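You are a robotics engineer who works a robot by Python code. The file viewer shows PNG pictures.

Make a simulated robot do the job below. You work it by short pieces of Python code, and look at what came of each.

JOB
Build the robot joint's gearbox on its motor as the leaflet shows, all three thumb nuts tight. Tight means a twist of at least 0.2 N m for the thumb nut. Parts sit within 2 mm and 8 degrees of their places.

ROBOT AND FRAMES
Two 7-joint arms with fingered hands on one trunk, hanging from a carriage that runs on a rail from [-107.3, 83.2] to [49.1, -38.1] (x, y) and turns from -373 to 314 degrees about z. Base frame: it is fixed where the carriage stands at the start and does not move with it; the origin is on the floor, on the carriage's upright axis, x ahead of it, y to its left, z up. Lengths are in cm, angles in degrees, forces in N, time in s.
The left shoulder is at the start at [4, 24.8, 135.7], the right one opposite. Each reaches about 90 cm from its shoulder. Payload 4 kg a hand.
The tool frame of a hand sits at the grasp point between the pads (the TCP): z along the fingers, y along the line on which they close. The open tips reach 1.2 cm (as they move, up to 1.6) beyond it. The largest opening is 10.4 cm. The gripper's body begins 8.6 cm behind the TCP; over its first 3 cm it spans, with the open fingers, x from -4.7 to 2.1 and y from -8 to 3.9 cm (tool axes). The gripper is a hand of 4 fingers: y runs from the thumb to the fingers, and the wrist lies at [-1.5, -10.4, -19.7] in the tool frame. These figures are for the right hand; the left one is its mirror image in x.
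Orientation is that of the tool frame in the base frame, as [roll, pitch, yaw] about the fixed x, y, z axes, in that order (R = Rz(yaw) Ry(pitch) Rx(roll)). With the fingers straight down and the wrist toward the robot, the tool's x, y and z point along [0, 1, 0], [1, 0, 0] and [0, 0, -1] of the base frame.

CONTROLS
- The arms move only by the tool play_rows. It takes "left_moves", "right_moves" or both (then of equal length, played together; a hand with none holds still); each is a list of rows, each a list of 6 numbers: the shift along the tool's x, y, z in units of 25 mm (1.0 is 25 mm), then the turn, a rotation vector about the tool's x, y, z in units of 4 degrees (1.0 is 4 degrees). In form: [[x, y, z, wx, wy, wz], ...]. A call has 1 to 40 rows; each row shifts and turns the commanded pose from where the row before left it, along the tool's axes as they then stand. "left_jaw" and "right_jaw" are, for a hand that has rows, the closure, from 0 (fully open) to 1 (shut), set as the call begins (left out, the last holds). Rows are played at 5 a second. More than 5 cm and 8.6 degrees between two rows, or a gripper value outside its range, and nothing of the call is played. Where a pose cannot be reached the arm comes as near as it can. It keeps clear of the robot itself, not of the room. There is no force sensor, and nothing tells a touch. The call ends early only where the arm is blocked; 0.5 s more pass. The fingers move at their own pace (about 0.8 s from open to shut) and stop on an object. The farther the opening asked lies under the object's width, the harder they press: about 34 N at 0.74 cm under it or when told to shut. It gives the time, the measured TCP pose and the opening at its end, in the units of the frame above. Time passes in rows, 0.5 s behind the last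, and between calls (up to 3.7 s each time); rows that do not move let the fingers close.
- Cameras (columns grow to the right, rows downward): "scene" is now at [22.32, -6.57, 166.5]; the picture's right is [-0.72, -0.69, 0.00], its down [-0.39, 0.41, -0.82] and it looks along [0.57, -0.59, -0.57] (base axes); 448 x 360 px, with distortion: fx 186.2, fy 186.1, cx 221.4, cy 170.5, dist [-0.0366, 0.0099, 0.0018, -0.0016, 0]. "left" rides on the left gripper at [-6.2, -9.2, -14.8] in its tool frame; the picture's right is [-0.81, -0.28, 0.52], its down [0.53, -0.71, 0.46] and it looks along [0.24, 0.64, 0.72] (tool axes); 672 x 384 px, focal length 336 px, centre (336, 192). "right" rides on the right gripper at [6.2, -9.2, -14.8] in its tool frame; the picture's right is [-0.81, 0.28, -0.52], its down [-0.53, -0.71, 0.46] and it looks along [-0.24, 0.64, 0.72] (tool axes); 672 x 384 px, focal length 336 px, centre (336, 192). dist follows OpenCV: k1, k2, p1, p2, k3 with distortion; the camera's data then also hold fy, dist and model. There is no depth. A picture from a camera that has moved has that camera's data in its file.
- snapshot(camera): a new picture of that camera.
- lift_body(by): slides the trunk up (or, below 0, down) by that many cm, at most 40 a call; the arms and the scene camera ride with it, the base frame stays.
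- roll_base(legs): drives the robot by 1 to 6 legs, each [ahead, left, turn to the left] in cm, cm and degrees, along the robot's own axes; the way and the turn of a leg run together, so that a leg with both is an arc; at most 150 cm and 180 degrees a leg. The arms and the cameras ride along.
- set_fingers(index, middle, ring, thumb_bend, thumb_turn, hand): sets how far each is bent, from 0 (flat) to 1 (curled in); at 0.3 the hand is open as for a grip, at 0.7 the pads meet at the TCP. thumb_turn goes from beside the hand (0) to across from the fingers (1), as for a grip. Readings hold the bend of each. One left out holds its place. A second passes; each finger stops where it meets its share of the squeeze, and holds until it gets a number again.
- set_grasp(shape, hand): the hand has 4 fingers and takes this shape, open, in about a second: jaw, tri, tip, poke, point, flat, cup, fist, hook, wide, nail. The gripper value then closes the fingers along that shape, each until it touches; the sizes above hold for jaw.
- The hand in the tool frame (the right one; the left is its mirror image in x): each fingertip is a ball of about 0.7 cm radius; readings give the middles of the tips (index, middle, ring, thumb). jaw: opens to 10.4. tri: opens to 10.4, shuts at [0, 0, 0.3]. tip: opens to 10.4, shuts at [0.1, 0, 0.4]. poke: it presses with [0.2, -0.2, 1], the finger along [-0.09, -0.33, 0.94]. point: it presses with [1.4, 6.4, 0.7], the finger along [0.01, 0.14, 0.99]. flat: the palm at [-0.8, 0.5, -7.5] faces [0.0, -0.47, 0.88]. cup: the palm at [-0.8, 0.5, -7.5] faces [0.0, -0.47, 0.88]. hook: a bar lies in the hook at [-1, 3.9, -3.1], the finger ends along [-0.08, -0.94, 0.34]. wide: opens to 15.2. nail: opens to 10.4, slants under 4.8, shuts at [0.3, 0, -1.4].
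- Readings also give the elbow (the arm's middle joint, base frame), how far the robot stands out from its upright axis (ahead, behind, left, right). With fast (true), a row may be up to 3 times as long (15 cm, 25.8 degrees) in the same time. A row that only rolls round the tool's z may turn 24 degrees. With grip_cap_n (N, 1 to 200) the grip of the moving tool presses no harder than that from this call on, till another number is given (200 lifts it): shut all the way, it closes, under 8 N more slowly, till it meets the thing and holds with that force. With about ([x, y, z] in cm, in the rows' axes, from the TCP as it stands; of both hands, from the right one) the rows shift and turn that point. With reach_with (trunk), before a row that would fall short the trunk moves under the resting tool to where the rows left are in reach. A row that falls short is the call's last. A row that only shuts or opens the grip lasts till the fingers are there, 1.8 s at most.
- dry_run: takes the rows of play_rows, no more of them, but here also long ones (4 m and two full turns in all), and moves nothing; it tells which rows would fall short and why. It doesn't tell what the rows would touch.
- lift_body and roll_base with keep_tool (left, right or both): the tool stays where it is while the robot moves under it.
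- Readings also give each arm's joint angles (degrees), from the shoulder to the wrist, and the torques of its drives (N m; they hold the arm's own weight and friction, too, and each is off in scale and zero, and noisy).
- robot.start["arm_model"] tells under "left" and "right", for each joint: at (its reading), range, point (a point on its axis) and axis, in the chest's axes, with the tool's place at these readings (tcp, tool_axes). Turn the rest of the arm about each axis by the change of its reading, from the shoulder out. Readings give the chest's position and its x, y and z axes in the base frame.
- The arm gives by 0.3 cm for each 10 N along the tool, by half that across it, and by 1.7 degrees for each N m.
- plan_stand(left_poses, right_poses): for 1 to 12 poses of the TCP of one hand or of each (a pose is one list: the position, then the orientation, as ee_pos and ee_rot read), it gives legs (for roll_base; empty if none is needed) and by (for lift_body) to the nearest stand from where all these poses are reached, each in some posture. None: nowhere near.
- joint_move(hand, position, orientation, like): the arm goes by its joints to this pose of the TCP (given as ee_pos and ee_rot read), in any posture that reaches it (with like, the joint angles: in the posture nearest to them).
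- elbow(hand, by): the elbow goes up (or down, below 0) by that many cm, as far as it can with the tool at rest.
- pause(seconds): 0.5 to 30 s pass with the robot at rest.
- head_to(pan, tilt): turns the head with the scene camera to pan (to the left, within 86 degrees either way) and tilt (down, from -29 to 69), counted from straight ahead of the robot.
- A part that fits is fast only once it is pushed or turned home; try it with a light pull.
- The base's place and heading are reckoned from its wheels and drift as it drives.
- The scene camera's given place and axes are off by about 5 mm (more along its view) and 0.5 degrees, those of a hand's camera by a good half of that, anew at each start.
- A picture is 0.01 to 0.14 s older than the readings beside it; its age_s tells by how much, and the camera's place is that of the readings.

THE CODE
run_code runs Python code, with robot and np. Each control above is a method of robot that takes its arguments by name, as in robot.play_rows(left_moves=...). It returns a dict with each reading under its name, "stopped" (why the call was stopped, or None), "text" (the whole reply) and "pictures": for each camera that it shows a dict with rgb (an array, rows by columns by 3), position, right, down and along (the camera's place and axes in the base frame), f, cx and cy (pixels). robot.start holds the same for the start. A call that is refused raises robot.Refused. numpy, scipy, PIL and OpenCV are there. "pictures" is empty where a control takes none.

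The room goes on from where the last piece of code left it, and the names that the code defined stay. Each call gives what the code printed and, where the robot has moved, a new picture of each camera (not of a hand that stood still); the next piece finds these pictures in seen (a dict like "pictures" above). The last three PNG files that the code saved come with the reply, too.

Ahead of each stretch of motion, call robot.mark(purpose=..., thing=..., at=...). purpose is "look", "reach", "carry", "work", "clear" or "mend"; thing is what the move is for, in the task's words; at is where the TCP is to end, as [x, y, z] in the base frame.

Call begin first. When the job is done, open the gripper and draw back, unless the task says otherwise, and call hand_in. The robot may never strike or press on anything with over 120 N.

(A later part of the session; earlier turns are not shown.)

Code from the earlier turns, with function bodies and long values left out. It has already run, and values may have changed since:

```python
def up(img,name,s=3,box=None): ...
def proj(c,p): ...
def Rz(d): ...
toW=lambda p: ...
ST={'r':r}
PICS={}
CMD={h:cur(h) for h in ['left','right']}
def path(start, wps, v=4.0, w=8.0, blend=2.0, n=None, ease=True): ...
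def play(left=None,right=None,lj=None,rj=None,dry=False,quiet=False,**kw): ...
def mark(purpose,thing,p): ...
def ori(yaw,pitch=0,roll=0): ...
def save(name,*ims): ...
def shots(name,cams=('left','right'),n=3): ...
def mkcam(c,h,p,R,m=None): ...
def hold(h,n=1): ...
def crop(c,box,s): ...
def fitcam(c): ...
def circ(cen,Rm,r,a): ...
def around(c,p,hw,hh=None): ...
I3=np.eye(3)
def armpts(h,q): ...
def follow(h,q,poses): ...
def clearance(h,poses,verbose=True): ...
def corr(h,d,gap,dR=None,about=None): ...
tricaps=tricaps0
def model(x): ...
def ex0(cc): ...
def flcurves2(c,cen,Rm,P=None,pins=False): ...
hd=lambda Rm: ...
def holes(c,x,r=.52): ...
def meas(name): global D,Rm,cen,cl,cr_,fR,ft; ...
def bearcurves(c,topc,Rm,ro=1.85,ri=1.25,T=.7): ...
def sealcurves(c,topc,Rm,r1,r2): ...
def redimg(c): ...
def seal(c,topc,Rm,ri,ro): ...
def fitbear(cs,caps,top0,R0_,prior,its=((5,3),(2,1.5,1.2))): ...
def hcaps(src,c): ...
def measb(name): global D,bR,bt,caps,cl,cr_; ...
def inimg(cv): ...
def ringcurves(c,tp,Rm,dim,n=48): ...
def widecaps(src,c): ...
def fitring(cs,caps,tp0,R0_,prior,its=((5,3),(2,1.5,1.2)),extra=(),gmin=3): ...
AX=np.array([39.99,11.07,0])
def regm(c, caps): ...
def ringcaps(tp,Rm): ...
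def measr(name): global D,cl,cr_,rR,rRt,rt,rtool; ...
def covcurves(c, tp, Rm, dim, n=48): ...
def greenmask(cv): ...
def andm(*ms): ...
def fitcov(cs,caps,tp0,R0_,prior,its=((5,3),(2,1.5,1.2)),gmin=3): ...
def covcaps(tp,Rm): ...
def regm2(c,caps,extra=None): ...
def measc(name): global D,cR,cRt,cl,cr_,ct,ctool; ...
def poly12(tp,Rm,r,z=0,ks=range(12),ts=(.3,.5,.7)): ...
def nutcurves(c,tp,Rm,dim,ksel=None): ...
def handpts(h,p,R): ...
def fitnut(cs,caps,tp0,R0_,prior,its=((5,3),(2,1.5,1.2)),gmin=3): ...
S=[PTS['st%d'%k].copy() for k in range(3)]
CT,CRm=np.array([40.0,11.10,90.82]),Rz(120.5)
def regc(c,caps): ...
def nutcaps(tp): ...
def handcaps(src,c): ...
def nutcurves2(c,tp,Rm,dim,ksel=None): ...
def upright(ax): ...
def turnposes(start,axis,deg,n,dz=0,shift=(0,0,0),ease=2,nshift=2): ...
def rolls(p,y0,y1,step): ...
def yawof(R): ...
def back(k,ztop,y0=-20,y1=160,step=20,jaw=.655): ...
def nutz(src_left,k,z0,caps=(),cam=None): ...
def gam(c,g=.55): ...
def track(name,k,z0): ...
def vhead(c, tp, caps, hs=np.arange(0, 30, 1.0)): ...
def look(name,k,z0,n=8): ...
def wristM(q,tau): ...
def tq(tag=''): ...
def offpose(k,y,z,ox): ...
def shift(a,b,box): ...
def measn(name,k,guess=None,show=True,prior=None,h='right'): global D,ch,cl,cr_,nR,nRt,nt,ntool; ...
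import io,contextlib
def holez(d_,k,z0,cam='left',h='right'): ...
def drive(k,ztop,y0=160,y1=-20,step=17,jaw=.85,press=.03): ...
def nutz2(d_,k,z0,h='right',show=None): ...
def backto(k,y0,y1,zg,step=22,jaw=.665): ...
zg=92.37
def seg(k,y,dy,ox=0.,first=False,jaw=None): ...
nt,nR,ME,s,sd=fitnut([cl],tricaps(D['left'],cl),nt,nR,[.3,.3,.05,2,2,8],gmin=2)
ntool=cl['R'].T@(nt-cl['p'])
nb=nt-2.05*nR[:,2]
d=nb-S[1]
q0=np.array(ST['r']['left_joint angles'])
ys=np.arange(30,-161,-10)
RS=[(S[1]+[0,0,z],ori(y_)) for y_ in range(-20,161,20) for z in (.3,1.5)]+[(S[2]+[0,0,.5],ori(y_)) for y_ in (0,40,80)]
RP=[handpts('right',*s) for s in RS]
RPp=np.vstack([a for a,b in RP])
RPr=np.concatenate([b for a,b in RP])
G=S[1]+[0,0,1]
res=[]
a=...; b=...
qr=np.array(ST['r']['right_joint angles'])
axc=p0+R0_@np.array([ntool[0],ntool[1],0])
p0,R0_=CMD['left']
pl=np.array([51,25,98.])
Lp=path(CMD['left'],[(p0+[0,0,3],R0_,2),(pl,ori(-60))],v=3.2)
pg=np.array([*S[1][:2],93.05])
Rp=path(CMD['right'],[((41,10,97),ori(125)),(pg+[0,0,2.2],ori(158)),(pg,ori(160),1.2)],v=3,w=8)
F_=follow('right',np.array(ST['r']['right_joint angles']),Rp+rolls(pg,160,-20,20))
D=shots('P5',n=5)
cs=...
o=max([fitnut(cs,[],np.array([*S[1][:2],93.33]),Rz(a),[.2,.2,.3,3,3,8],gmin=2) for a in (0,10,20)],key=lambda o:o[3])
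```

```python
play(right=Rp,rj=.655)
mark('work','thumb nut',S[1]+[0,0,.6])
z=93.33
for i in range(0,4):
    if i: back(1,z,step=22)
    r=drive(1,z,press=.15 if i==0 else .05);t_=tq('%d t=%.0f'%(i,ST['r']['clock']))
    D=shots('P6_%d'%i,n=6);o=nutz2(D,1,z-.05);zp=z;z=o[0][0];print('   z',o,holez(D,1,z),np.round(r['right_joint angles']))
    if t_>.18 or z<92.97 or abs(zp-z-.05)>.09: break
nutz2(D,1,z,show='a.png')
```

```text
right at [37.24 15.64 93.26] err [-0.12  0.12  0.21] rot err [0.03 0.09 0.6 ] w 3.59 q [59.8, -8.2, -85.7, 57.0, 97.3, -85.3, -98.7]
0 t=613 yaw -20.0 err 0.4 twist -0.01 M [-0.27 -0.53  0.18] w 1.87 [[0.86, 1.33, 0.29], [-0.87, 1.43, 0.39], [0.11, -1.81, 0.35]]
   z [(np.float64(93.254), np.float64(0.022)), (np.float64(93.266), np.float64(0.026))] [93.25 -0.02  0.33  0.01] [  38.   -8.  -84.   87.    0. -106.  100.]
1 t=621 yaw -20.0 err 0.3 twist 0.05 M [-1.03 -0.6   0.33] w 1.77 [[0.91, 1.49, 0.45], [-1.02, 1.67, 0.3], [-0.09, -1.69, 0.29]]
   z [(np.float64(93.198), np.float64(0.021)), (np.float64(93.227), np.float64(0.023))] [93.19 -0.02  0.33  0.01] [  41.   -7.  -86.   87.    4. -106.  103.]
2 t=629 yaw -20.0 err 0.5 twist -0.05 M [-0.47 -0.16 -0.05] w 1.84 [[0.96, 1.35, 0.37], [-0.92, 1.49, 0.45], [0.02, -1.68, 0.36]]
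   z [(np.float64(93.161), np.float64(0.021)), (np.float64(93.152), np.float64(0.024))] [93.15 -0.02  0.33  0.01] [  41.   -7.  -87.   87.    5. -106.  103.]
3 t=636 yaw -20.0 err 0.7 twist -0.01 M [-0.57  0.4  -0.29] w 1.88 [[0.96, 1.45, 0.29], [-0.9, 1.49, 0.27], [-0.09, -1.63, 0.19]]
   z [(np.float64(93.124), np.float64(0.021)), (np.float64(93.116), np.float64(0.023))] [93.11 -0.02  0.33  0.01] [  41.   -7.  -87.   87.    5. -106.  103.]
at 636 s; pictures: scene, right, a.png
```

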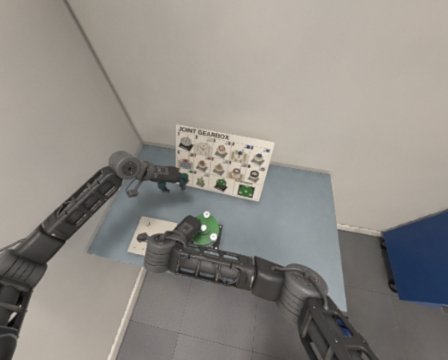

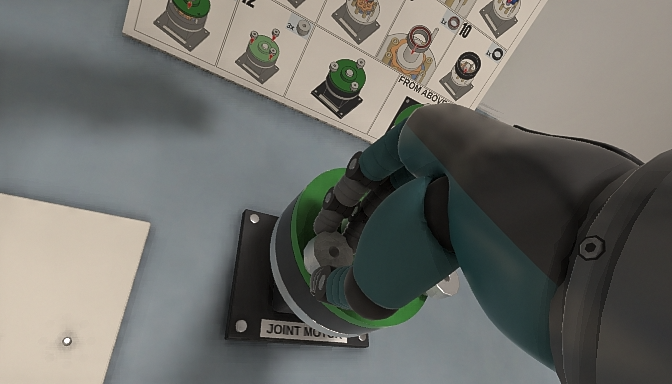

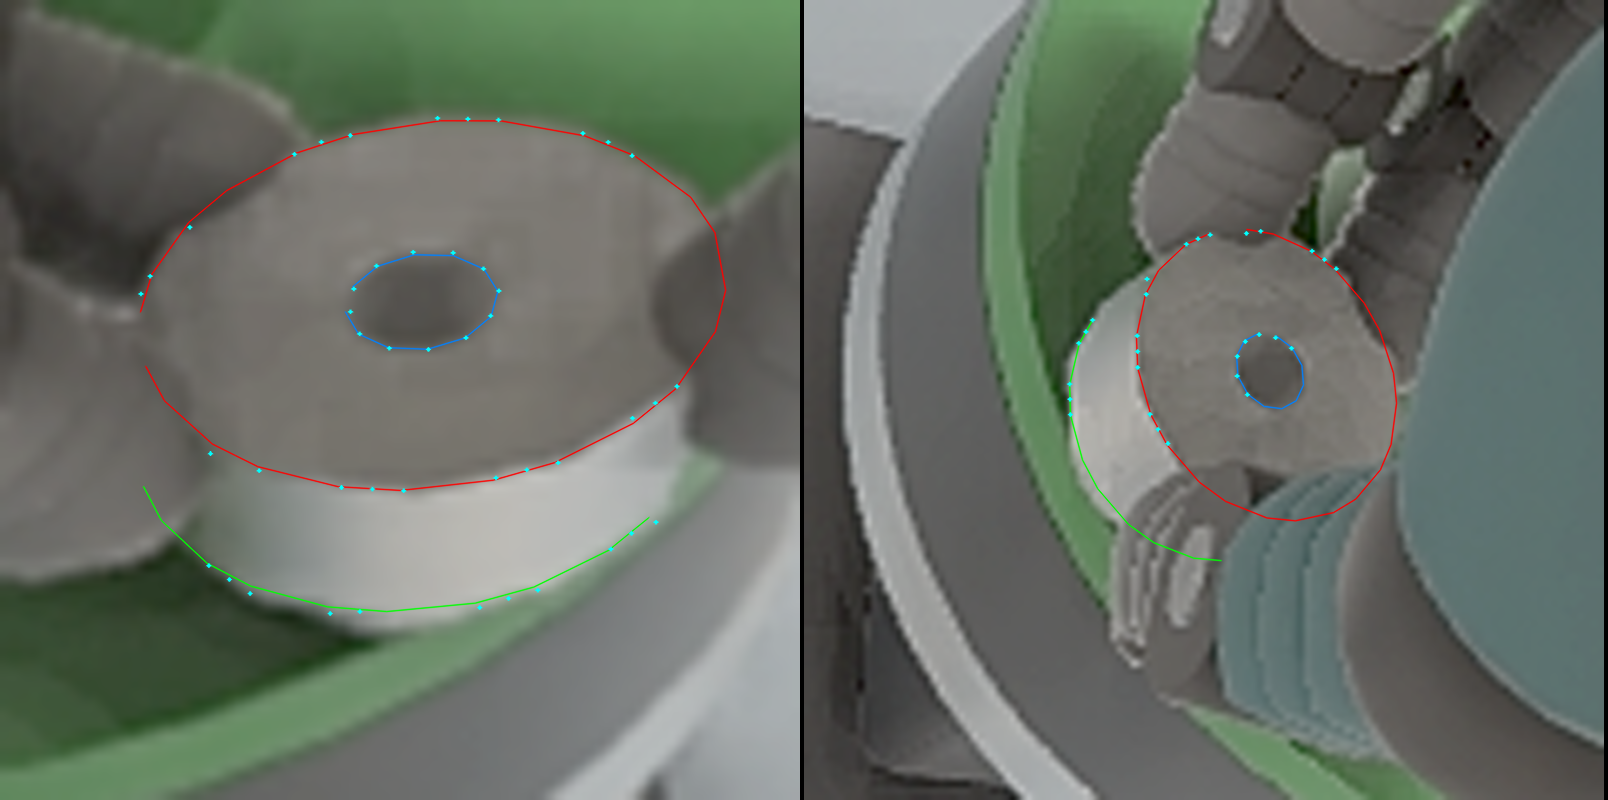

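```python
z=93.11
for i in range(4,8):
    back(1,z,step=22)
    r=drive(1,z,press=.08);t_=tq('%d t=%.0f'%(i,ST['r']['clock']))
    D=shots('P6_%d'%i,n=6);o=holez(D,1,z-.05);zp=z;z=float(o[0]);print('   z',o,nutz2(D,1,z))
    if t_>.18 or z<92.935 or zp-z<.02: break
nutz2(D,1,z,show='a.png')
```

```text
4 t=644 yaw -20.0 err 0.8 twist -0.02 M [-0.96 -0.08 -0.02] w 1.93 [[0.91, 1.44, 0.4], [-0.9, 1.45, 0.33], [-0.02, -1.73, 0.21]]
   z [93.06 -0.02  0.33  0.01] [(np.float64(93.066), np.float64(0.021)), (np.float64(93.079), np.float64(0.024))]
5 t=651 yaw -20.0 err 0.7 twist 0.0 M [-0.61 -0.04 -0.05] w 1.84 [[0.77, 1.55, 0.43], [-0.95, 1.55, 0.31], [-0.03, -1.68, 0.33]]
   z [93.01 -0.02  0.33  0.01] [(np.float64(93.02), np.float64(0.021)), (np.float64(93.018), np.float64(0.024))]
6 t=658 yaw -20.0 err 0.9 twist -0.01 M [-0.59  0.23 -0.2 ] w 1.79 [[0.8, 1.63, 0.39], [-0.9, 1.41, 0.4], [-0.01, -1.63, 0.29]]
   z [92.96 -0.02  0.33  0.01] [(np.float64(92.966), np.float64(0.021)), (np.float64(92.964), np.float64(0.023))]
7 t=666 yaw -20.0 err 0.8 twist 0.06 M [-0.83  0.07 -0.03] w 1.92 [[0.76, 1.52, 0.36], [-0.92, 1.49, 0.36], [0.02, -1.64, 0.23]]
   z [92.93 -0.02  0.33  0.01] [(np.float64(92.928), np.float64(0.022)), (np.float64(92.929), np.float64(0.025))]
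at 666 s; pictures: scene, a.png
```

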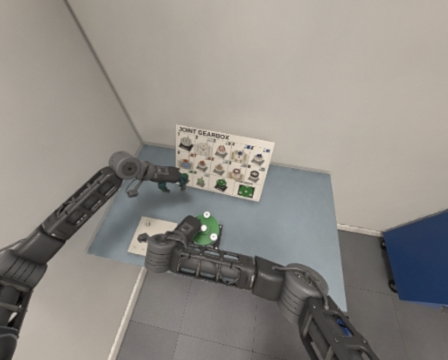

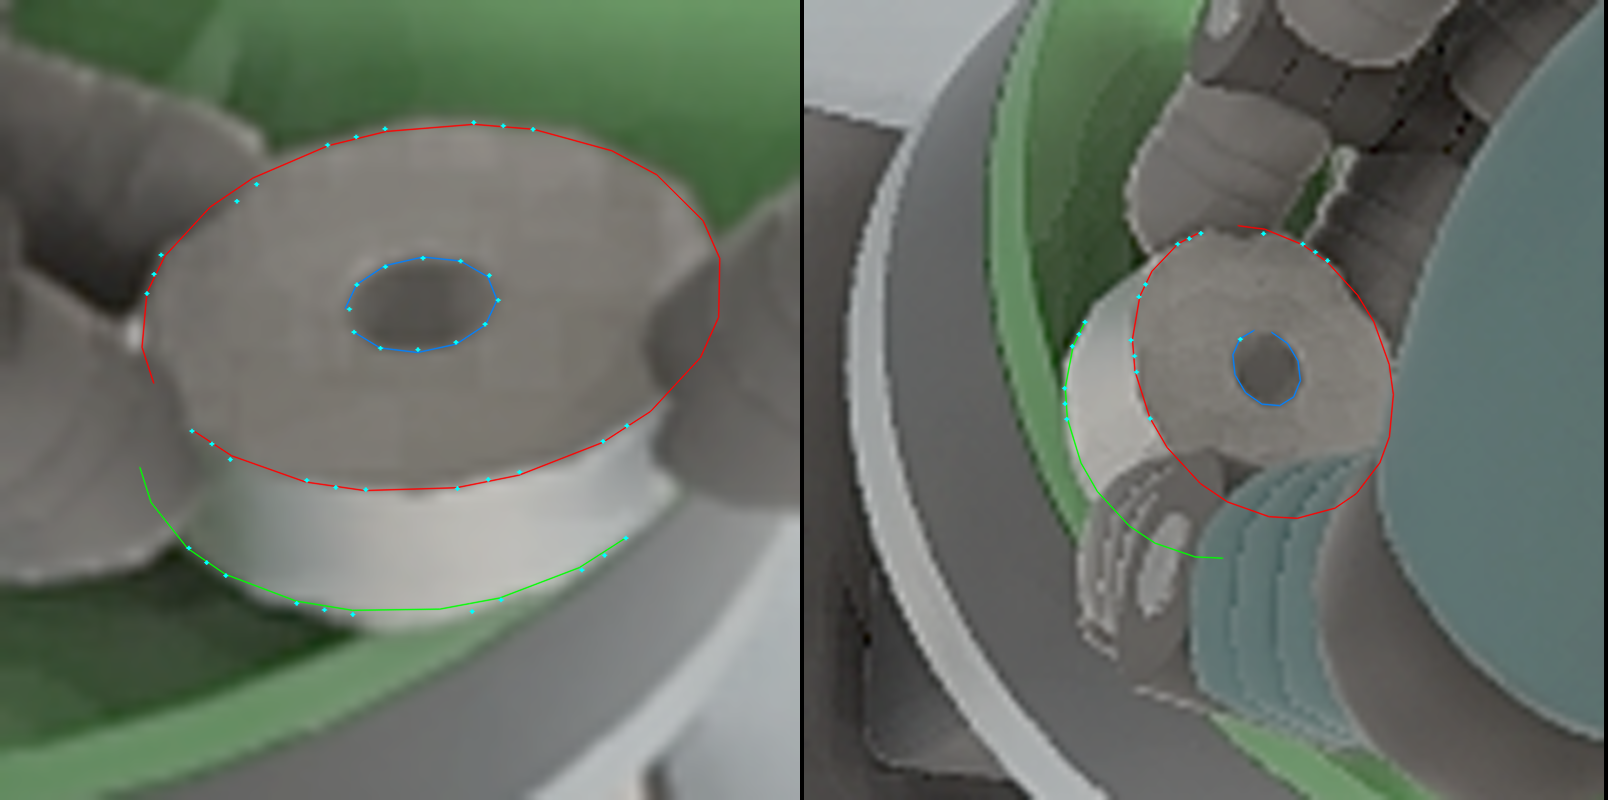

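```python
backto(1,-20,85,zg);tq('open')
c=look('P7',1,92.92);nn=c['R'].T@(np.array([*S[1][:2],92.92])-c['p']);print('nut in tool',nn.round(2))
ims=[crop(gam(c),(290,195,380,315),4)]
assert abs(nn[0])<.28 and nn[2]<-.25
y=85;ox=float(np.clip(nn[0]*.6,-.15,.15));print(ox)
def heads(nm,k):
    d_=PICS[nm];c0=fitcam(d_['right']);g=np.array([*S[k][:2],92.92]);caps=handcaps(d_['right'],c0)
    with contextlib.redirect_stdout(io.StringIO()): c=regc(d_['left'],caps+sum([nutcaps(S[j]+[0,0,.83]) for j in range(3)],[]))[0]
    return vhead(c,g,tricaps(d_['right'],c0))
for j in range(4):
    y=seg(1,y,32 if j==0 else 24,ox=ox,first=(j==0),jaw=.905 if j==0 else None);t_=tq('turn')
    c=look('P8_%d'%j,1,92.92);ims.append(crop(gam(c),(290,195,380,315),4))
    nn=c['R'].T@(np.array([*S[1][:2],92.92])-c['p']);print('nut in tool',nn.round(2),'left head',heads('P8_%d'%j,1))
    if t_>.38 or abs(nn[0])>.42: break
save('a.png',*ims)
```

```text
open yaw 85.0 err 0.8 twist -0.06 M [-0.78  0.12 -0.18] w 3.72 [[0.9, 2.42, 0.33], [-0.86, 2.43, 0.4], [0.07, -2.6, 0.33]]
P7 head (np.float64(20.0), np.float64(0.55)) yaw cmd 85.0 read 85.8 cam 85.8 pos [-0.07 -0.01  0.22] 
  tips [[0.9, 2.42, 0.33], [-0.86, 2.43, 0.4], [-2.54, -0.68, -5.5], [0.07, -2.6, 0.33]] tq [14.69, -2.89, 8.2, 3.06, 0.04, 0.79, -0.07]
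nut in tool [-0.07  0.02 -0.32]
-0.04276934883699455
turn yaw 53.0 err 0.9 twist 0.04 M [-1.24  0.02  0.01] w 1.52 [[0.99, 1.49, 0.36], [-0.96, 1.38, 0.27], [-0.07, -1.53, 0.17]]
P8_0 head (np.float64(28.0), np.float64(0.5)) yaw cmd 53.0 read 53.9 cam 53.88 pos [-0.01 -0.04  0.17] 
  tips [[0.99, 1.49, 0.36], [-0.96, 1.38, 0.27], [-2.43, -0.52, -6.52], [-0.07, -1.53, 0.17]] tq [14.55, -5.22, 8.41, 4.4, -0.74, 0.83, 0.02]
nut in tool [ 0.06  0.04 -0.38] left head (np.float64(27.0), np.float64(0.57))
turn yaw 29.0 err 0.9 twist 0.01 M [-0.8   0.03 -0.06] w 1.54 [[0.98, 1.43, 0.31], [-0.91, 1.42, 0.34], [-0.07, -1.59, 0.23]]
P8_1 head (np.float64(13.0), np.float64(0.39)) yaw cmd 29.0 read 29.9 cam 29.88 pos [-0.06 -0.06  0.12] 
  tips [[0.98, 1.43, 0.31], [-0.91, 1.42, 0.34], [-2.64, -0.37, -6.59], [-0.07, -1.59, 0.23]] tq [13.27, -5.56, 7.21, 4.72, -0.71, 0.33, -0.03]
nut in tool [ 0.07  0.08 -0.43] left head (np.float64(9.0), np.float64(0.61))
turn yaw 5.0 err 0.7 twist 0.13 M [-0.82 -0.13  0.15] w 1.54 [[0.98, 1.43, 0.31], [-0.99, 1.33, 0.29], [-0.07, -1.59, 0.23]]
P8_2 head (np.float64(17.0), np.float64(0.41)) yaw cmd 5.0 read 5.7 cam 5.68 pos [-0.03 -0.07  0.04] 
  tips [[0.98, 1.43, 0.31], [-0.99, 1.33, 0.29], [-2.64, -0.37, -6.59], [-0.07, -1.59, 0.23]] tq [11.58, -6.66, 6.74, 5.13, -0.83, -0.16, 0.04]
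nut in tool [ 0.11  0.04 -0.51] left head (np.float64(14.0), np.float64(0.4))
turn yaw -19.0 err 0.9 twist 0.17 M [-1.12 -0.51  0.41] w 1.53 [[0.85, 1.31, 0.41], [-0.99, 1.33, 0.29], [-0.07, -1.59, 0.23]]
P8_3 head (np.float64(20.0), np.float64(0.63)) yaw cmd -19.0 read -18.1 cam -18.1 pos [-0.05  0.11  0.25] 
  tips [[0.85, 1.31, 0.41], [-0.99, 1.33, 0.29], [-2.64, -0.37, -6.59], [-0.07, -1.59, 0.23]] tq [11.09, -7.42, 5.95, 5.03, -0.92, -0.89, 0.02]
nut in tool [-0.04  0.09 -0.3 ] left head (np.float64(19.0), np.float64(0.59))
at 674 s; pictures: scene, right, a.png
```

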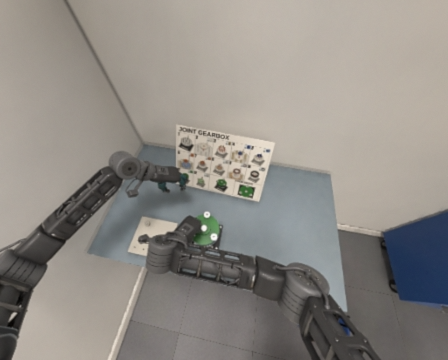

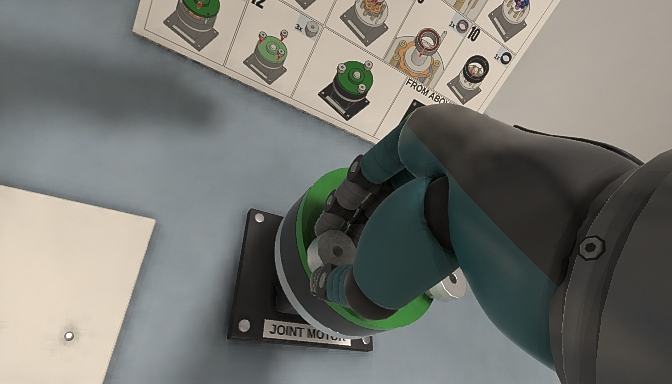

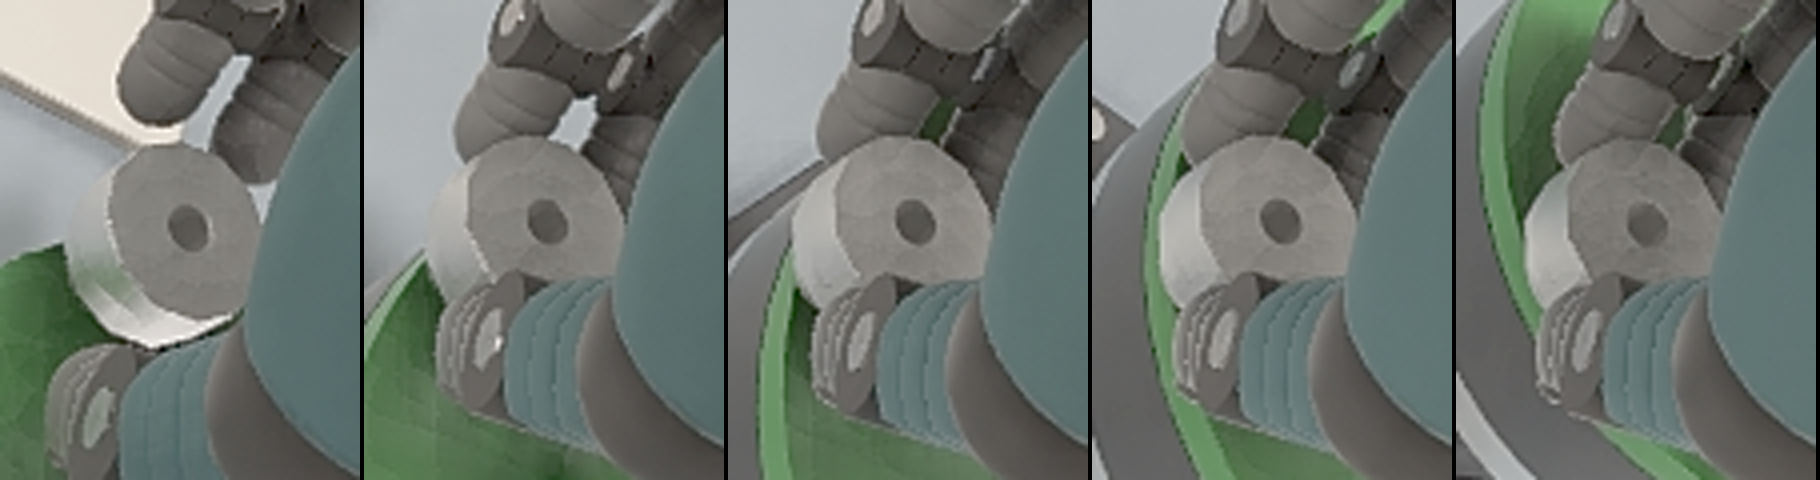

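```python
backto(1,-19,85,zg);tq('open')
c=look('P9',1,92.9);nn=c['R'].T@(np.array([*S[1][:2],92.9])-c['p']);print('nut in tool',nn.round(2),holez(PICS['P9'],1,92.9))
ims=[crop(gam(c),(290,195,380,315),4)]
assert abs(nn[0])<.28 and nn[2]<-.22
y=85;ox=.05
for j in range(4):
    y=seg(1,y,30 if j==0 else 22,ox=ox,first=(j==0),jaw=.905 if j==0 else None);t_=tq('turn')
    c=look('P10_%d'%j,1,92.9);ims.append(crop(gam(c),(290,195,380,315),4))
    nn=c['R'].T@(np.array([*S[1][:2],92.9])-c['p']);print('nut in tool',nn.round(2),'left head',heads('P10_%d'%j,1))
    if nn[0]>.15: ox=.15
    if t_>.38 or abs(nn[0])>.42: break
save('a.png',*ims)
```

```text
open yaw 85.0 err 0.8 twist 0.14 M [-0.69 -0.17  0.17] w 3.51 [[0.93, 2.4, 0.32], [-0.89, 2.38, 0.43], [-0.07, -2.48, 0.26]]
P9 head (np.float64(19.0), np.float64(0.5)) yaw cmd 85.0 read 85.8 cam 85.76 pos [-0.14  0.01  0.3 ] 
  tips [[0.93, 2.4, 0.32], [-0.89, 2.38, 0.43], [-2.5, -0.78, -5.52], [-0.07, -2.48, 0.26]] tq [14.76, -3.42, 8.25, 3.06, -0.14, 0.68, 0.03]
nut in tool [-0.14 -0.   -0.23] [93.11 -0.02  0.31  0.04]
turn yaw 55.0 err 0.8 twist 0.23 M [-1.29 -0.67  0.57] w 1.44 [[1.04, 1.12, 0.27], [-0.96, 1.53, 0.28], [-0.64, -1.44, 0.06]]
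P10_0 head (np.float64(17.0), np.float64(0.31)) yaw cmd 55.0 read 55.8 cam 55.78 pos [-0.21  0.02  0.11] 
  tips [[1.04, 1.12, 0.27], [-0.96, 1.53, 0.28], [-2.58, -0.57, -6.57], [-0.64, -1.44, 0.06]] tq [15.23, -3.33, 9.29, 3.17, -1.22, 0.24, 0.05]
nut in tool [-0.23  0.1  -0.42] left head (np.float64(15.0), np.float64(0.86))
turn yaw 33.0 err 1.0 twist 0.26 M [-1.25 -0.67  0.59] w 1.54 [[0.98, 1.22, 0.32], [-0.97, 1.58, 0.47], [-0.26, -1.51, 0.16]]
P10_1 head (np.float64(23.0), np.float64(0.48)) yaw cmd 33.0 read 34.0 cam 33.98 pos [-0.17  0.01  0.12] 
  tips [[0.98, 1.22, 0.32], [-0.97, 1.58, 0.47], [-2.48, -0.44, -6.67], [-0.26, -1.51, 0.16]] tq [14.61, -3.8, 8.67, 3.88, -1.38, -0.34, 0.07]
nut in tool [-0.15  0.14 -0.41] left head (np.float64(15.0), np.float64(0.23))
turn yaw 11.0 err 1.0 twist 0.39 M [-1.36 -0.41  0.6 ] w 1.51 [[1.05, 1.19, 0.34], [-0.91, 1.55, 0.24], [-0.22, -1.56, 0.17]]
P10_2 head (np.float64(3.0), np.float64(0.53)) yaw cmd 11.0 read 12.0 cam 12.0 pos [-0.09 -0.02  0.07] 
  tips [[1.05, 1.19, 0.34], [-0.91, 1.55, 0.24], [-2.48, -0.44, -6.67], [-0.22, -1.56, 0.17]] tq [12.93, -4.69, 7.5, 3.99, -1.41, -0.53, 0.23]
nut in tool [-0.05  0.09 -0.46] left head (np.float64(3.0), np.float64(0.8))
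at 680 s; pictures: scene, right, a.png
```

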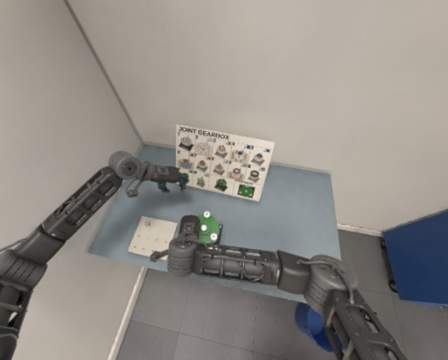

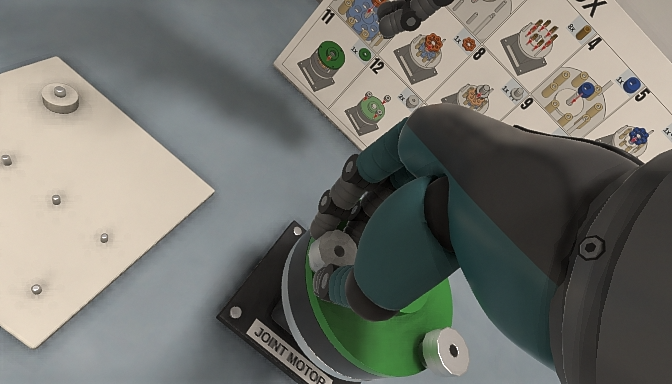

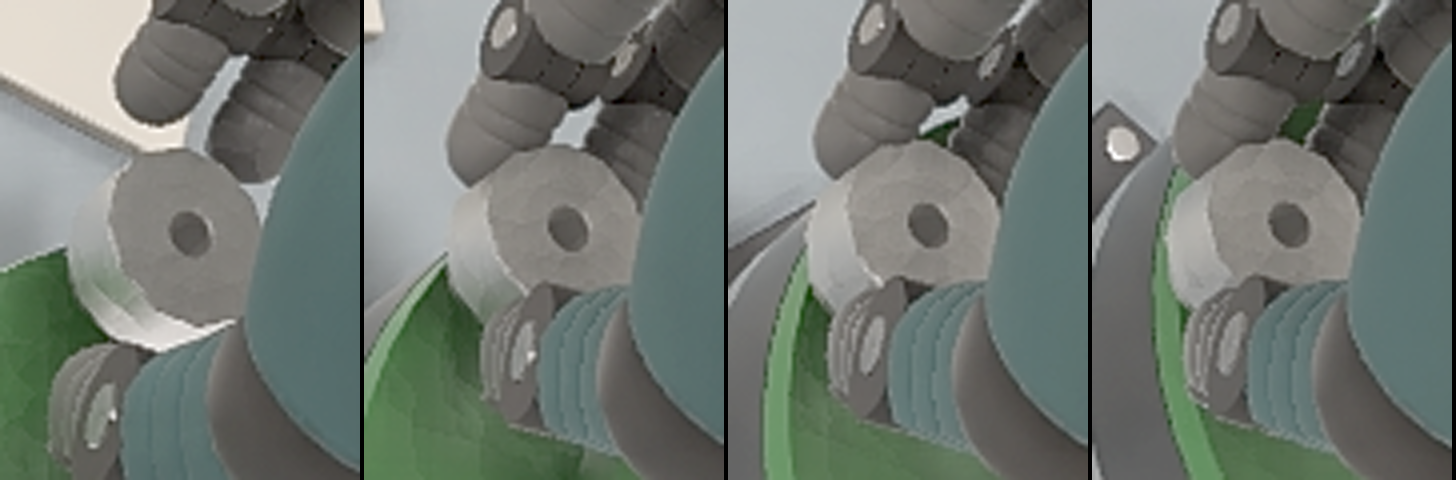

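```python
ims=[]
for j in range(3,5):
    y=seg(1,y,11,ox=.05);t_=tq('turn')
    c=look('P10_%d'%j,1,92.9);ims.append(crop(gam(c),(290,195,380,315),4))
    nn=c['R'].T@(np.array([*S[1][:2],92.9])-c['p']);print('nut in tool',nn.round(2),'left head',heads('P10_%d'%j,1),holez(PICS['P10_%d'%j],1,92.9))
    if t_>.48 or abs(nn[0])>.42: break
save('a.png',*ims)
```

```text
turn yaw 0.0 err 0.9 twist 0.13 M [ 0.46 -1.51  0.78] w 1.33 [[0.83, 0.77, 0.23], [-1.16, 0.83, 0.23], [1.55, 0.29, -0.58]]
P10_3 head (np.float64(29.0), np.float64(0.29)) yaw cmd 0.0 read 0.9 cam 0.9 pos [0.49 0.2  0.09] 
  tips [[0.83, 0.77, 0.23], [-1.16, 0.83, 0.23], [-2.48, -0.44, -6.67], [1.55, 0.29, -0.58]] tq [9.83, -6.75, 4.68, 6.82, 0.49, -1.67, -0.28]
code172:23: RuntimeWarning: invalid value encountered in scalar divide
  best=np.array(best);return hs[best.argmin()],round(1-best.min()/best.max(),2)
nut in tool [-0.24 -0.49 -0.44] left head (np.float64(0.0), np.float64(nan)) [92.93  0.04  0.31  0.02]
turn yaw -11.0 err 0.49 twist -0.05 M [ 1.19 -2.06  0.84] w 0.96 [[0.84, 0.79, 0.33], [-0.87, 1.13, 0.29], [1.28, 0.16, -0.26]]
P10_4 head (np.float64(26.0), np.float64(0.44)) yaw cmd -11.0 read -10.51 cam -10.5 pos [0.67 0.23 0.46] 
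  tips [[0.84, 0.79, 0.33], [-0.87, 1.13, 0.29], [-2.49, -0.55, -6.5], [1.28, 0.16, -0.26]] tq [6.78, -7.27, 2.48, 6.32, 1.53, -1.98, -0.57]
nut in tool [-0.39 -0.61 -0.08] left head (np.float64(27.0), np.float64(0.49)) [92.92  0.01  0.31  0.02]
at 682 s; pictures: scene, right, a.png
```

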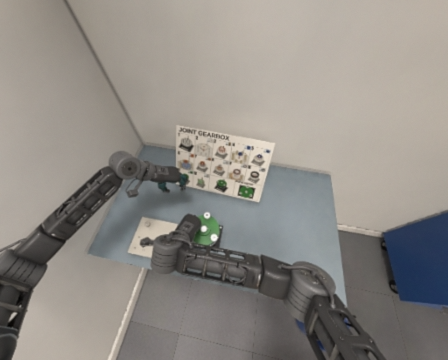

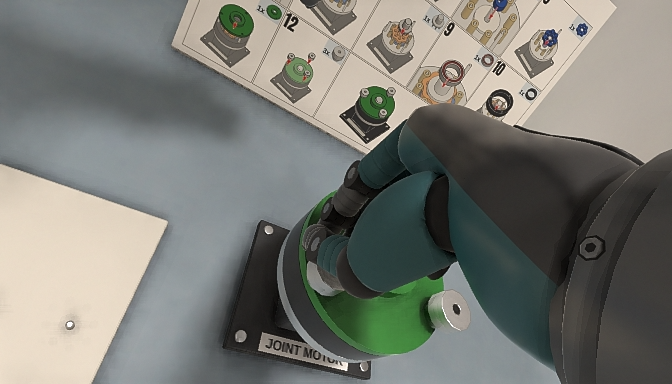

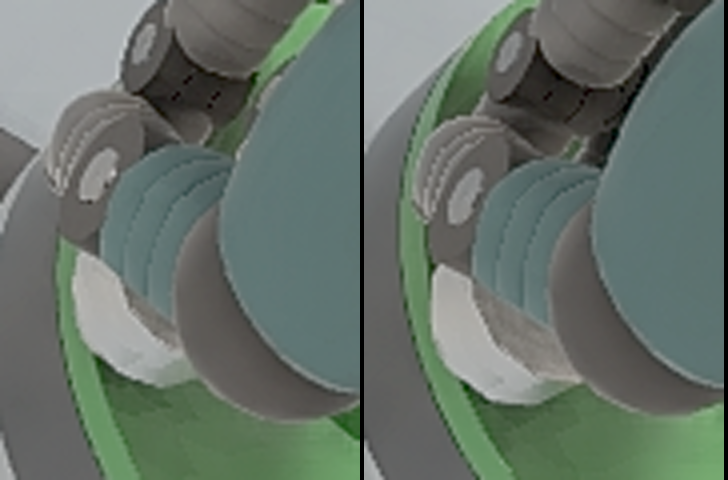

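```python
mark('mend','thumb nut',[*S[1][:2],92.4])
p0,R0_=CMD['right']
play(right=[(p0+[0,0,.4],R0_),(p0+[0,0,.9],R0_),(p0+[0,0,1.0],R0_)],rj=.65,quiet=True)
pl=np.array([*S[1][:2],93.3]);zg=92.28
P_=rolls(pl,y,70,22)
play(right=path(CMD['right'],[(pl,ori(y))],n=1,ease=False)+P_+path(P_[-1],[offpose(1,70,zg,-.05)],n=3),quiet=True);tq('open')
c=look('P11',1,92.9);nn=c['R'].T@(np.array([*S[1][:2],92.9])-c['p']);print('nut in tool',nn.round(2),heads('P11',1))
ims=[crop(gam(c),(290,195,380,315),4)]
assert abs(nn[0])<.25 and nn[2]<-.3
mark('work','thumb nut',CMD['right'][0])
y=70;ox=-.05
for j in range(3):
    y=seg(1,y,32 if j==0 else 16,ox=ox,first=(j==0),jaw=.905 if j==0 else None);t_=tq('turn')
    c=look('P12_%d'%j,1,92.9);ims.append(crop(gam(c),(290,195,380,315),4))
    nn=c['R'].T@(np.array([*S[1][:2],92.9])-c['p']);print('nut in tool',nn.round(2),'left head',heads('P12_%d'%j,1))
    if (j and t_>.38) or abs(nn[0])>.35: break
save('a.png',*ims)
```

```text
open yaw 70.0 err 0.7 twist 0.05 M [-0.82 -0.02  0.01] w 3.57 [[0.93, 2.55, 0.37], [-0.85, 2.48, 0.37], [0.01, -2.71, 0.29]]
P11 head (np.float64(26.0), np.float64(0.65)) yaw cmd 70.0 read 70.7 cam 70.69 pos [-0.06  0.    0.21] 
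  tips [[0.93, 2.55, 0.37], [-0.85, 2.48, 0.37], [-2.46, -0.76, -5.49], [0.01, -2.71, 0.29]] tq [13.85, -3.0, 8.06, 3.84, -0.28, 0.72, 0.0]
nut in tool [-0.01  0.02 -0.41] (np.float64(16.0), np.float64(0.15))
turn yaw 38.0 err 1.3 twist 0.26 M [-1.31 -0.94  0.74] w 1.46 [[1.0, 1.2, 0.29], [-0.9, 1.58, 0.37], [-0.7, -1.36, 0.08]]
P12_0 head (np.float64(25.0), np.float64(0.49)) yaw cmd 38.0 read 39.3 cam 39.28 pos [-0.3   0.14  0.08] 
  tips [[1.0, 1.2, 0.29], [-0.9, 1.58, 0.37], [-2.49, -0.45, -6.56], [-0.7, -1.36, 0.08]] tq [15.29, -2.56, 8.85, 3.77, -1.57, -0.43, 0.03]
nut in tool [-0.25  0.14 -0.54] left head (np.float64(27.0), np.float64(0.58))
turn yaw 22.0 err 1.1 twist 0.36 M [-1.25  0.67 -0.02] w 1.42 [[1.09, 1.53, 0.49], [-0.96, 1.05, 0.21], [-0.47, -1.46, 0.15]]
P12_1 head (np.float64(26.0), np.float64(0.43)) yaw cmd 22.0 read 23.1 cam 23.05 pos [ 0.1  -0.34  0.07] 
  tips [[1.09, 1.53, 0.49], [-0.96, 1.05, 0.21], [-2.49, -0.45, -6.56], [-0.47, -1.46, 0.15]] tq [12.2, -8.65, 7.54, 6.41, -0.95, 0.87, 0.39]
nut in tool [ 0.4   0.04 -0.56] left head (np.float64(26.0), np.float64(0.45))
at 688 s; pictures: scene, right, left, a.png
```

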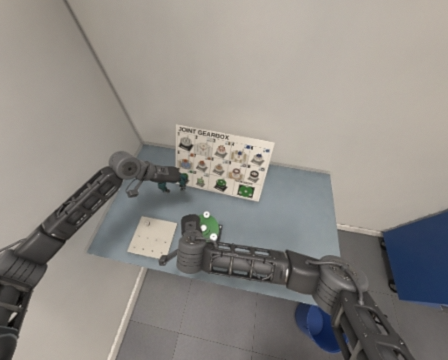

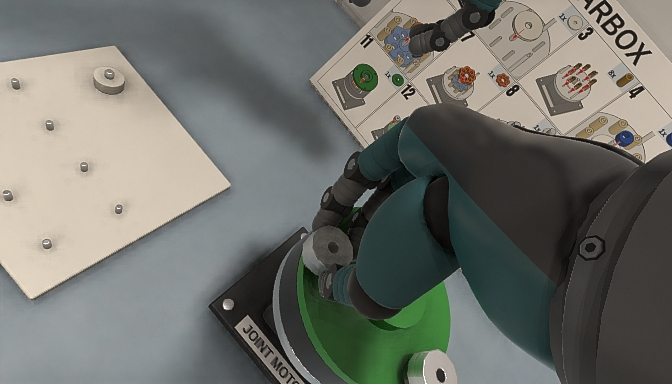

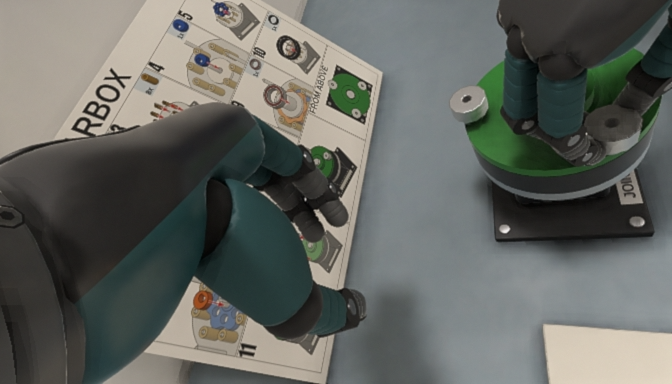

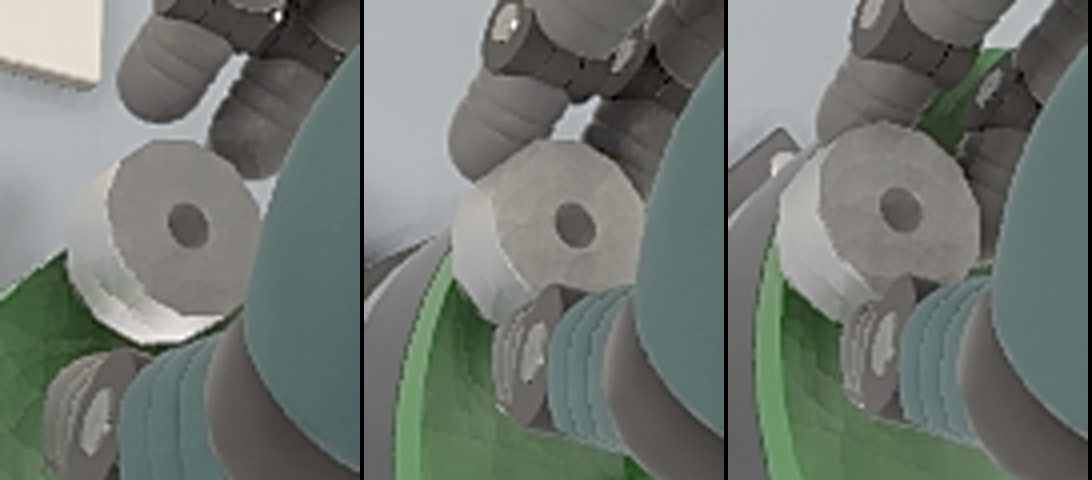

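```python
p0,R0_=CMD['right'];DONE=[0,1,2]
mark('clear','thumb nut',p0+[0,0,2.2])
play(right=[(p0,R0_),(p0+[0,0,.6],R0_)],rj=.66,quiet=True)
zg=92.32;pp,RR_=offpose(2,14,zg,0)
mark('reach','thumb nut',pp)
play(right=path(CMD['right'],[(p0+[0,0,2.5],R0_,1.5),(pp+[0,0,2.5],RR_),(pp,RR_,1)],v=2.5));tq('open')
c=look('Q1',2,92.92);nn=c['R'].T@(np.array([*S[2][:2],92.92])-c['p']);print('nut in tool',nn.round(2),heads('Q1',2))
ims=[crop(gam(c),(290,195,380,315),4)]
assert abs(nn[0])<.25 and nn[2]<-.25
mark('work','thumb nut',pp)
y=14;ox=float(np.clip(nn[0]*.6,-.12,.12))
for j in range(2):
    y=seg(2,y,24 if j==0 else 13,ox=ox,first=(j==0),jaw=.905 if j==0 else None);t_=tq('turn')
    c=look('Q2_%d'%j,2,92.92);ims.append(crop(gam(c),(290,195,380,315),4))
    nn=c['R'].T@(np.array([*S[2][:2],92.92])-c['p']);print('nut in tool',nn.round(2))
    if abs(nn[0])>.38: break
save('a.png',*ims)
```

```text
right at [37.57  6.63 92.46] err [0.11 0.06 0.14] rot err [-0.19 -0.05  0.7 ] w 3.6 q [47.4, 19.7, -91.8, 111.7, 10.3, -82.9, 80.0]
open yaw 14.0 err 0.7 twist 0.01 M [-0.79  0.06 -0.07] w 3.6 [[0.79, 2.5, 0.43], [-0.88, 2.58, 0.41], [0.0, -2.49, 0.35]]
Q1 head (np.float64(9.0), np.float64(0.62)) yaw cmd 14.0 read 14.7 cam 14.77 pos [ 0.08 -0.05  0.17] 
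  tips [[0.79, 2.5, 0.43], [-0.88, 2.58, 0.41], [-2.55, -0.69, -5.6], [0.0, -2.49, 0.35]] tq [11.45, -3.78, 6.44, 5.67, -0.76, 0.23, -0.02]
nut in tool [ 0.06 -0.06 -0.43] (np.float64(9.0), np.float64(0.63))
turn yaw -10.0 err 0.4 twist -0.06 M [-0.74  1.03 -0.66] w 1.34 [[0.88, 1.51, 0.48], [-0.87, 1.18, 0.29], [-0.29, -1.64, 0.15]]
Q2_0 head (np.float64(9.0), np.float64(0.67)) yaw cmd -10.0 read -9.6 cam -9.65 pos [-0.06 -0.41  0.17] 
  tips [[0.88, 1.51, 0.48], [-0.87, 1.18, 0.29], [-2.46, -0.51, -6.47], [-0.29, -1.64, 0.15]] tq [11.23, -7.74, 5.88, 5.92, -0.87, 1.13, 0.09]
nut in tool [ 0.37 -0.   -0.43]
turn yaw -23.0 err 0.8 twist 0.07 M [-0.62  0.72 -0.38] w 1.42 [[0.78, 1.42, 0.34], [-0.85, 1.15, 0.31], [-0.45, -1.53, 0.25]]
Q2_1 head (np.float64(9.0), np.float64(0.67)) yaw cmd -23.0 read -22.2 cam -22.21 pos [-0.03 -0.31  0.16] 
  tips [[0.78, 1.42, 0.34], [-0.85, 1.15, 0.31], [-2.47, -0.43, -6.66], [-0.45, -1.53, 0.25]] tq [11.09, -8.1, 5.39, 6.6, -0.79, 0.64, 0.13]
nut in tool [ 0.26 -0.09 -0.44]
at 695 s; pictures: scene, right, a.png
```

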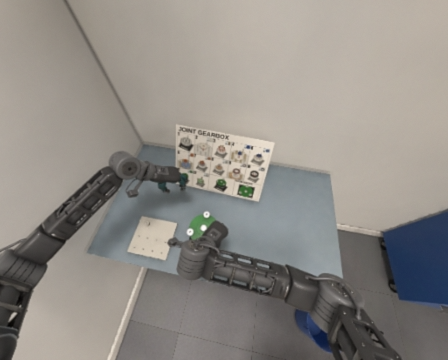

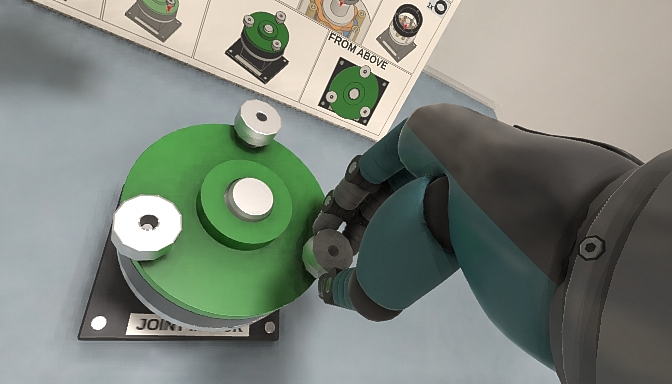

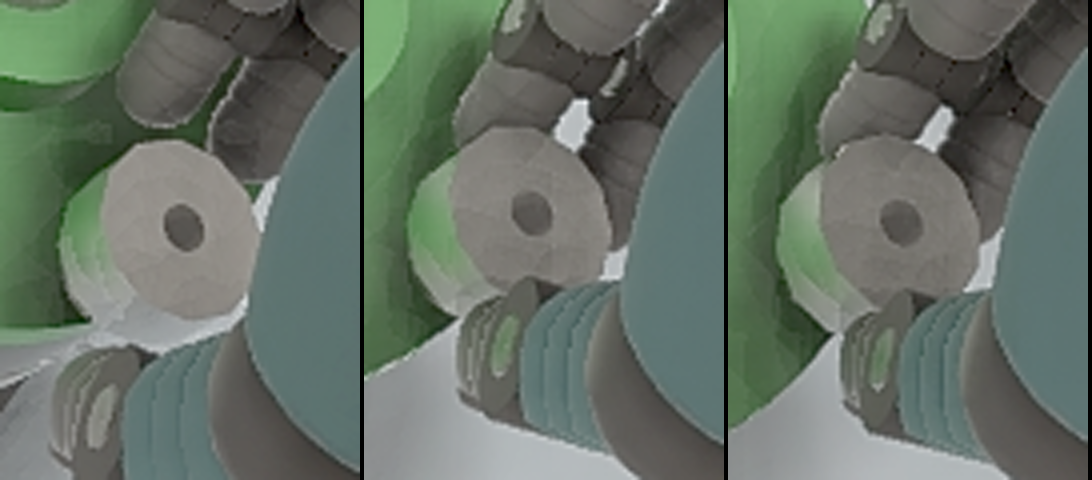

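```python
backto(2,y,135,zg);tq('open')
c=look('Q3',2,92.92);nn=c['R'].T@(np.array([*S[2][:2],92.92])-c['p']);print('nut in tool',nn.round(2))
ims=[crop(gam(c),(290,195,380,315),4)]
assert abs(nn[0])<.3 and nn[2]<-.25
y=135;ox=float(np.clip(nn[0]+.08,-.2,.25))
if abs(ox)>.1: play(right=[offpose(2,y,zg,ox)],quiet=True)
for j in range(3):
    y=seg(2,y,30 if j==0 else 14,ox=ox,first=(j==0),jaw=.9 if j==0 else None);t_=tq('turn')
    c=look('Q4_%d'%j,2,92.92);ims.append(crop(gam(c),(290,195,380,315),4))
    nn=c['R'].T@(np.array([*S[2][:2],92.92])-c['p']);print('nut in tool',nn.round(2))
    if abs(nn[0])>.38 or t_>.34: break
save('a.png',*ims)
```

```text
open yaw 135.0 err 0.7 twist 0.11 M [-0.53 -0.13  0.11] w 3.6 [[0.89, 2.54, 0.43], [-0.91, 2.44, 0.41], [-0.1, -2.5, 0.15]]
Q3 head (np.float64(8.0), np.float64(0.28)) yaw cmd 135.0 read 135.7 cam 135.7 pos [-0.1  -0.02  0.2 ] 
  tips [[0.89, 2.54, 0.43], [-0.91, 2.44, 0.41], [-2.53, -0.69, -5.49], [-0.1, -2.5, 0.15]] tq [16.53, -2.58, 7.66, 3.11, 0.43, 0.27, 0.01]
nut in tool [-0.08 -0.06 -0.4 ]
turn yaw 105.0 err 1.5 twist 0.31 M [-1.34 -1.07  0.87] w 1.42 [[0.93, 1.14, 0.35], [-0.98, 1.71, 0.44], [-0.83, -1.57, 0.28]]
Q4_0 head (np.float64(5.0), np.float64(0.4)) yaw cmd 105.0 read 106.5 cam 106.57 pos [-0.35 -0.29  0.15] 
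  tips [[0.93, 1.14, 0.35], [-0.98, 1.71, 0.44], [-2.51, -0.51, -6.51], [-0.83, -1.57, 0.28]] tq [17.2, -1.95, 10.81, 1.39, -0.04, 1.92, 0.05]
nut in tool [-0.41  0.18 -0.46]
at 700 s; pictures: scene, right, a.png
```

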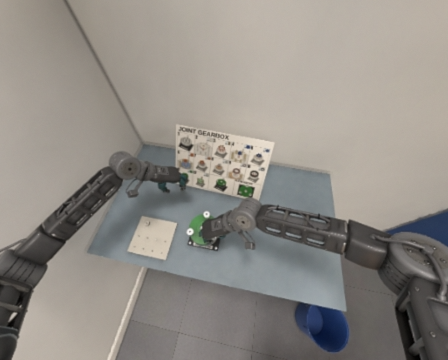

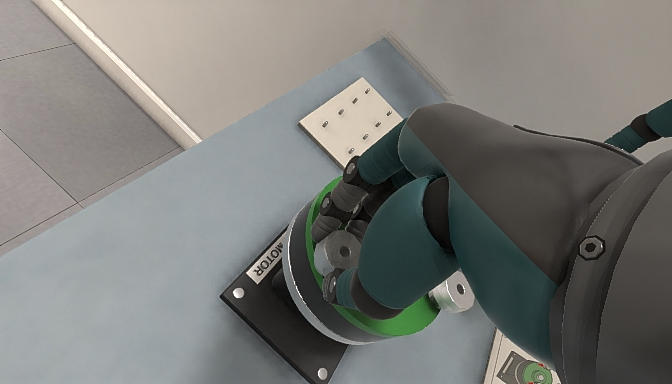

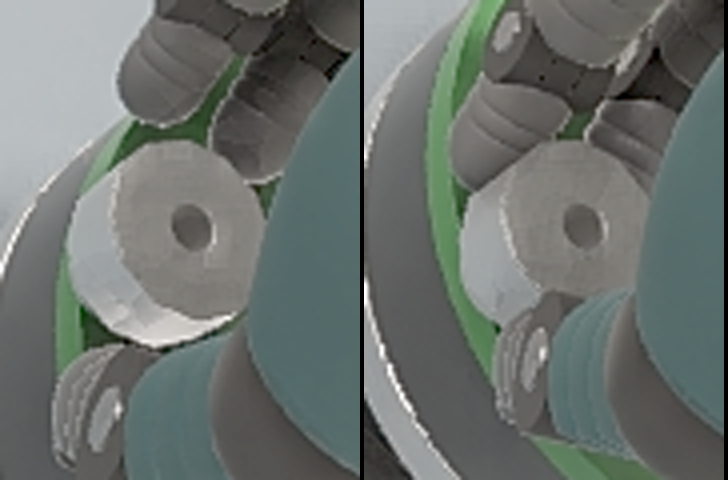

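```python
p0,R0_=CMD['right'];pe=np.array([45,-6,101.])
mark('clear','thumb nut',pe)
play(right=[(p0,R0_),(p0+[0,0,.5],R0_),(p0+[0,0,1.4],R0_),(p0+[0,0,2.8],R0_)],rj=.65,quiet=True)
Rp=path(CMD['right'],[(p0+[.5,-1,5],ori(100)),(pe,ori(62))],v=3.2)
clearance('right',Rp)
play(right=Rp,left=hold('left',len(Rp)),rj=0,lj=0)
D=shots('END',('left','right','scene'),n=8)
occ=sum([nutcaps(S[j]+[0,0,.83]) for j in range(3)],[])
cs=[regc(D[h],occ)[0] for h in ('left','right')]
for k in range(3):
    o=max([fitnut(cs,[],np.array([*S[k][:2],92.92]),Rz(a),[.2,.2,.3,3,3,8],gmin=2,its=((3,2),(1.5,1.2))) for a in (0,10,20)],key=lambda o:o[3]);print('nut',k,(o[0]-S[k]*[1,1,0]).round(2),o[1][:,2].round(3),round(hd(o[1])%30,1))
ct,cR,ME=fitcov(cs,occ,CT,CRm,[.1,.1,.2,1,1,.2],its=((2,1.5,1.2),));print('cover',ct,cR[:,2])
save('a.png',crop(D['left'],(430,0,672,250),4),crop(D['right'],around(cs[1],AX+[0,0,88],121,125),4))
up(D['scene']['rgb'],'b.png',4,(80,110,360,310))
```

```text
ik err 0.01 max elbow y -35.9 max wrist y -3.5 end q [  81.   47. -104.  115.   66.  -38.   14.]
left at [50.75 25.01 98.05] err [-0.25  0.01  0.05] rot err [-0.14  0.04  0.  ] w 9.66 q [20.0, 48.2, -26.5, 101.2, 73.3, -66.1, -37.2]
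right at [ 45.12  -5.97 101.24] err [0.12 0.03 0.24] rot err [0.27 0.08 0.8 ] w 9.67 q [80.0, 47.6, -103.5, 114.8, 67.5, -37.4, 11.6]
reg left [ 0.05 -0.03 -0.14 -0.19  0.04  0.06] inl 153 / 167 off [-0.21  0.04  0.11]
reg right [ 0.02 -0.05  0.03 -0.15  0.06 -0.01] inl 151 / 163 off [ 0.15 -0.12  0.24]
nut 0 [-0.06 -0.   92.91] [-0.03  0.    1.  ] 17.3
nut 1 [-0.03  0.01 92.91] [-0.01 -0.03  1.  ] 1.4
nut 2 [-0.04  0.   92.92] [-0.03  0.    1.  ] 7.2
x [-0.   -0.01  0.    0.02 -0.18 -0.  ] sd [0.   0.   0.   0.07 0.1  0.2 ]
cover [40.   11.09 90.82] [-0. -0.  1.]
at 705 s; pictures: scene, right, left, a.png, b.png
```

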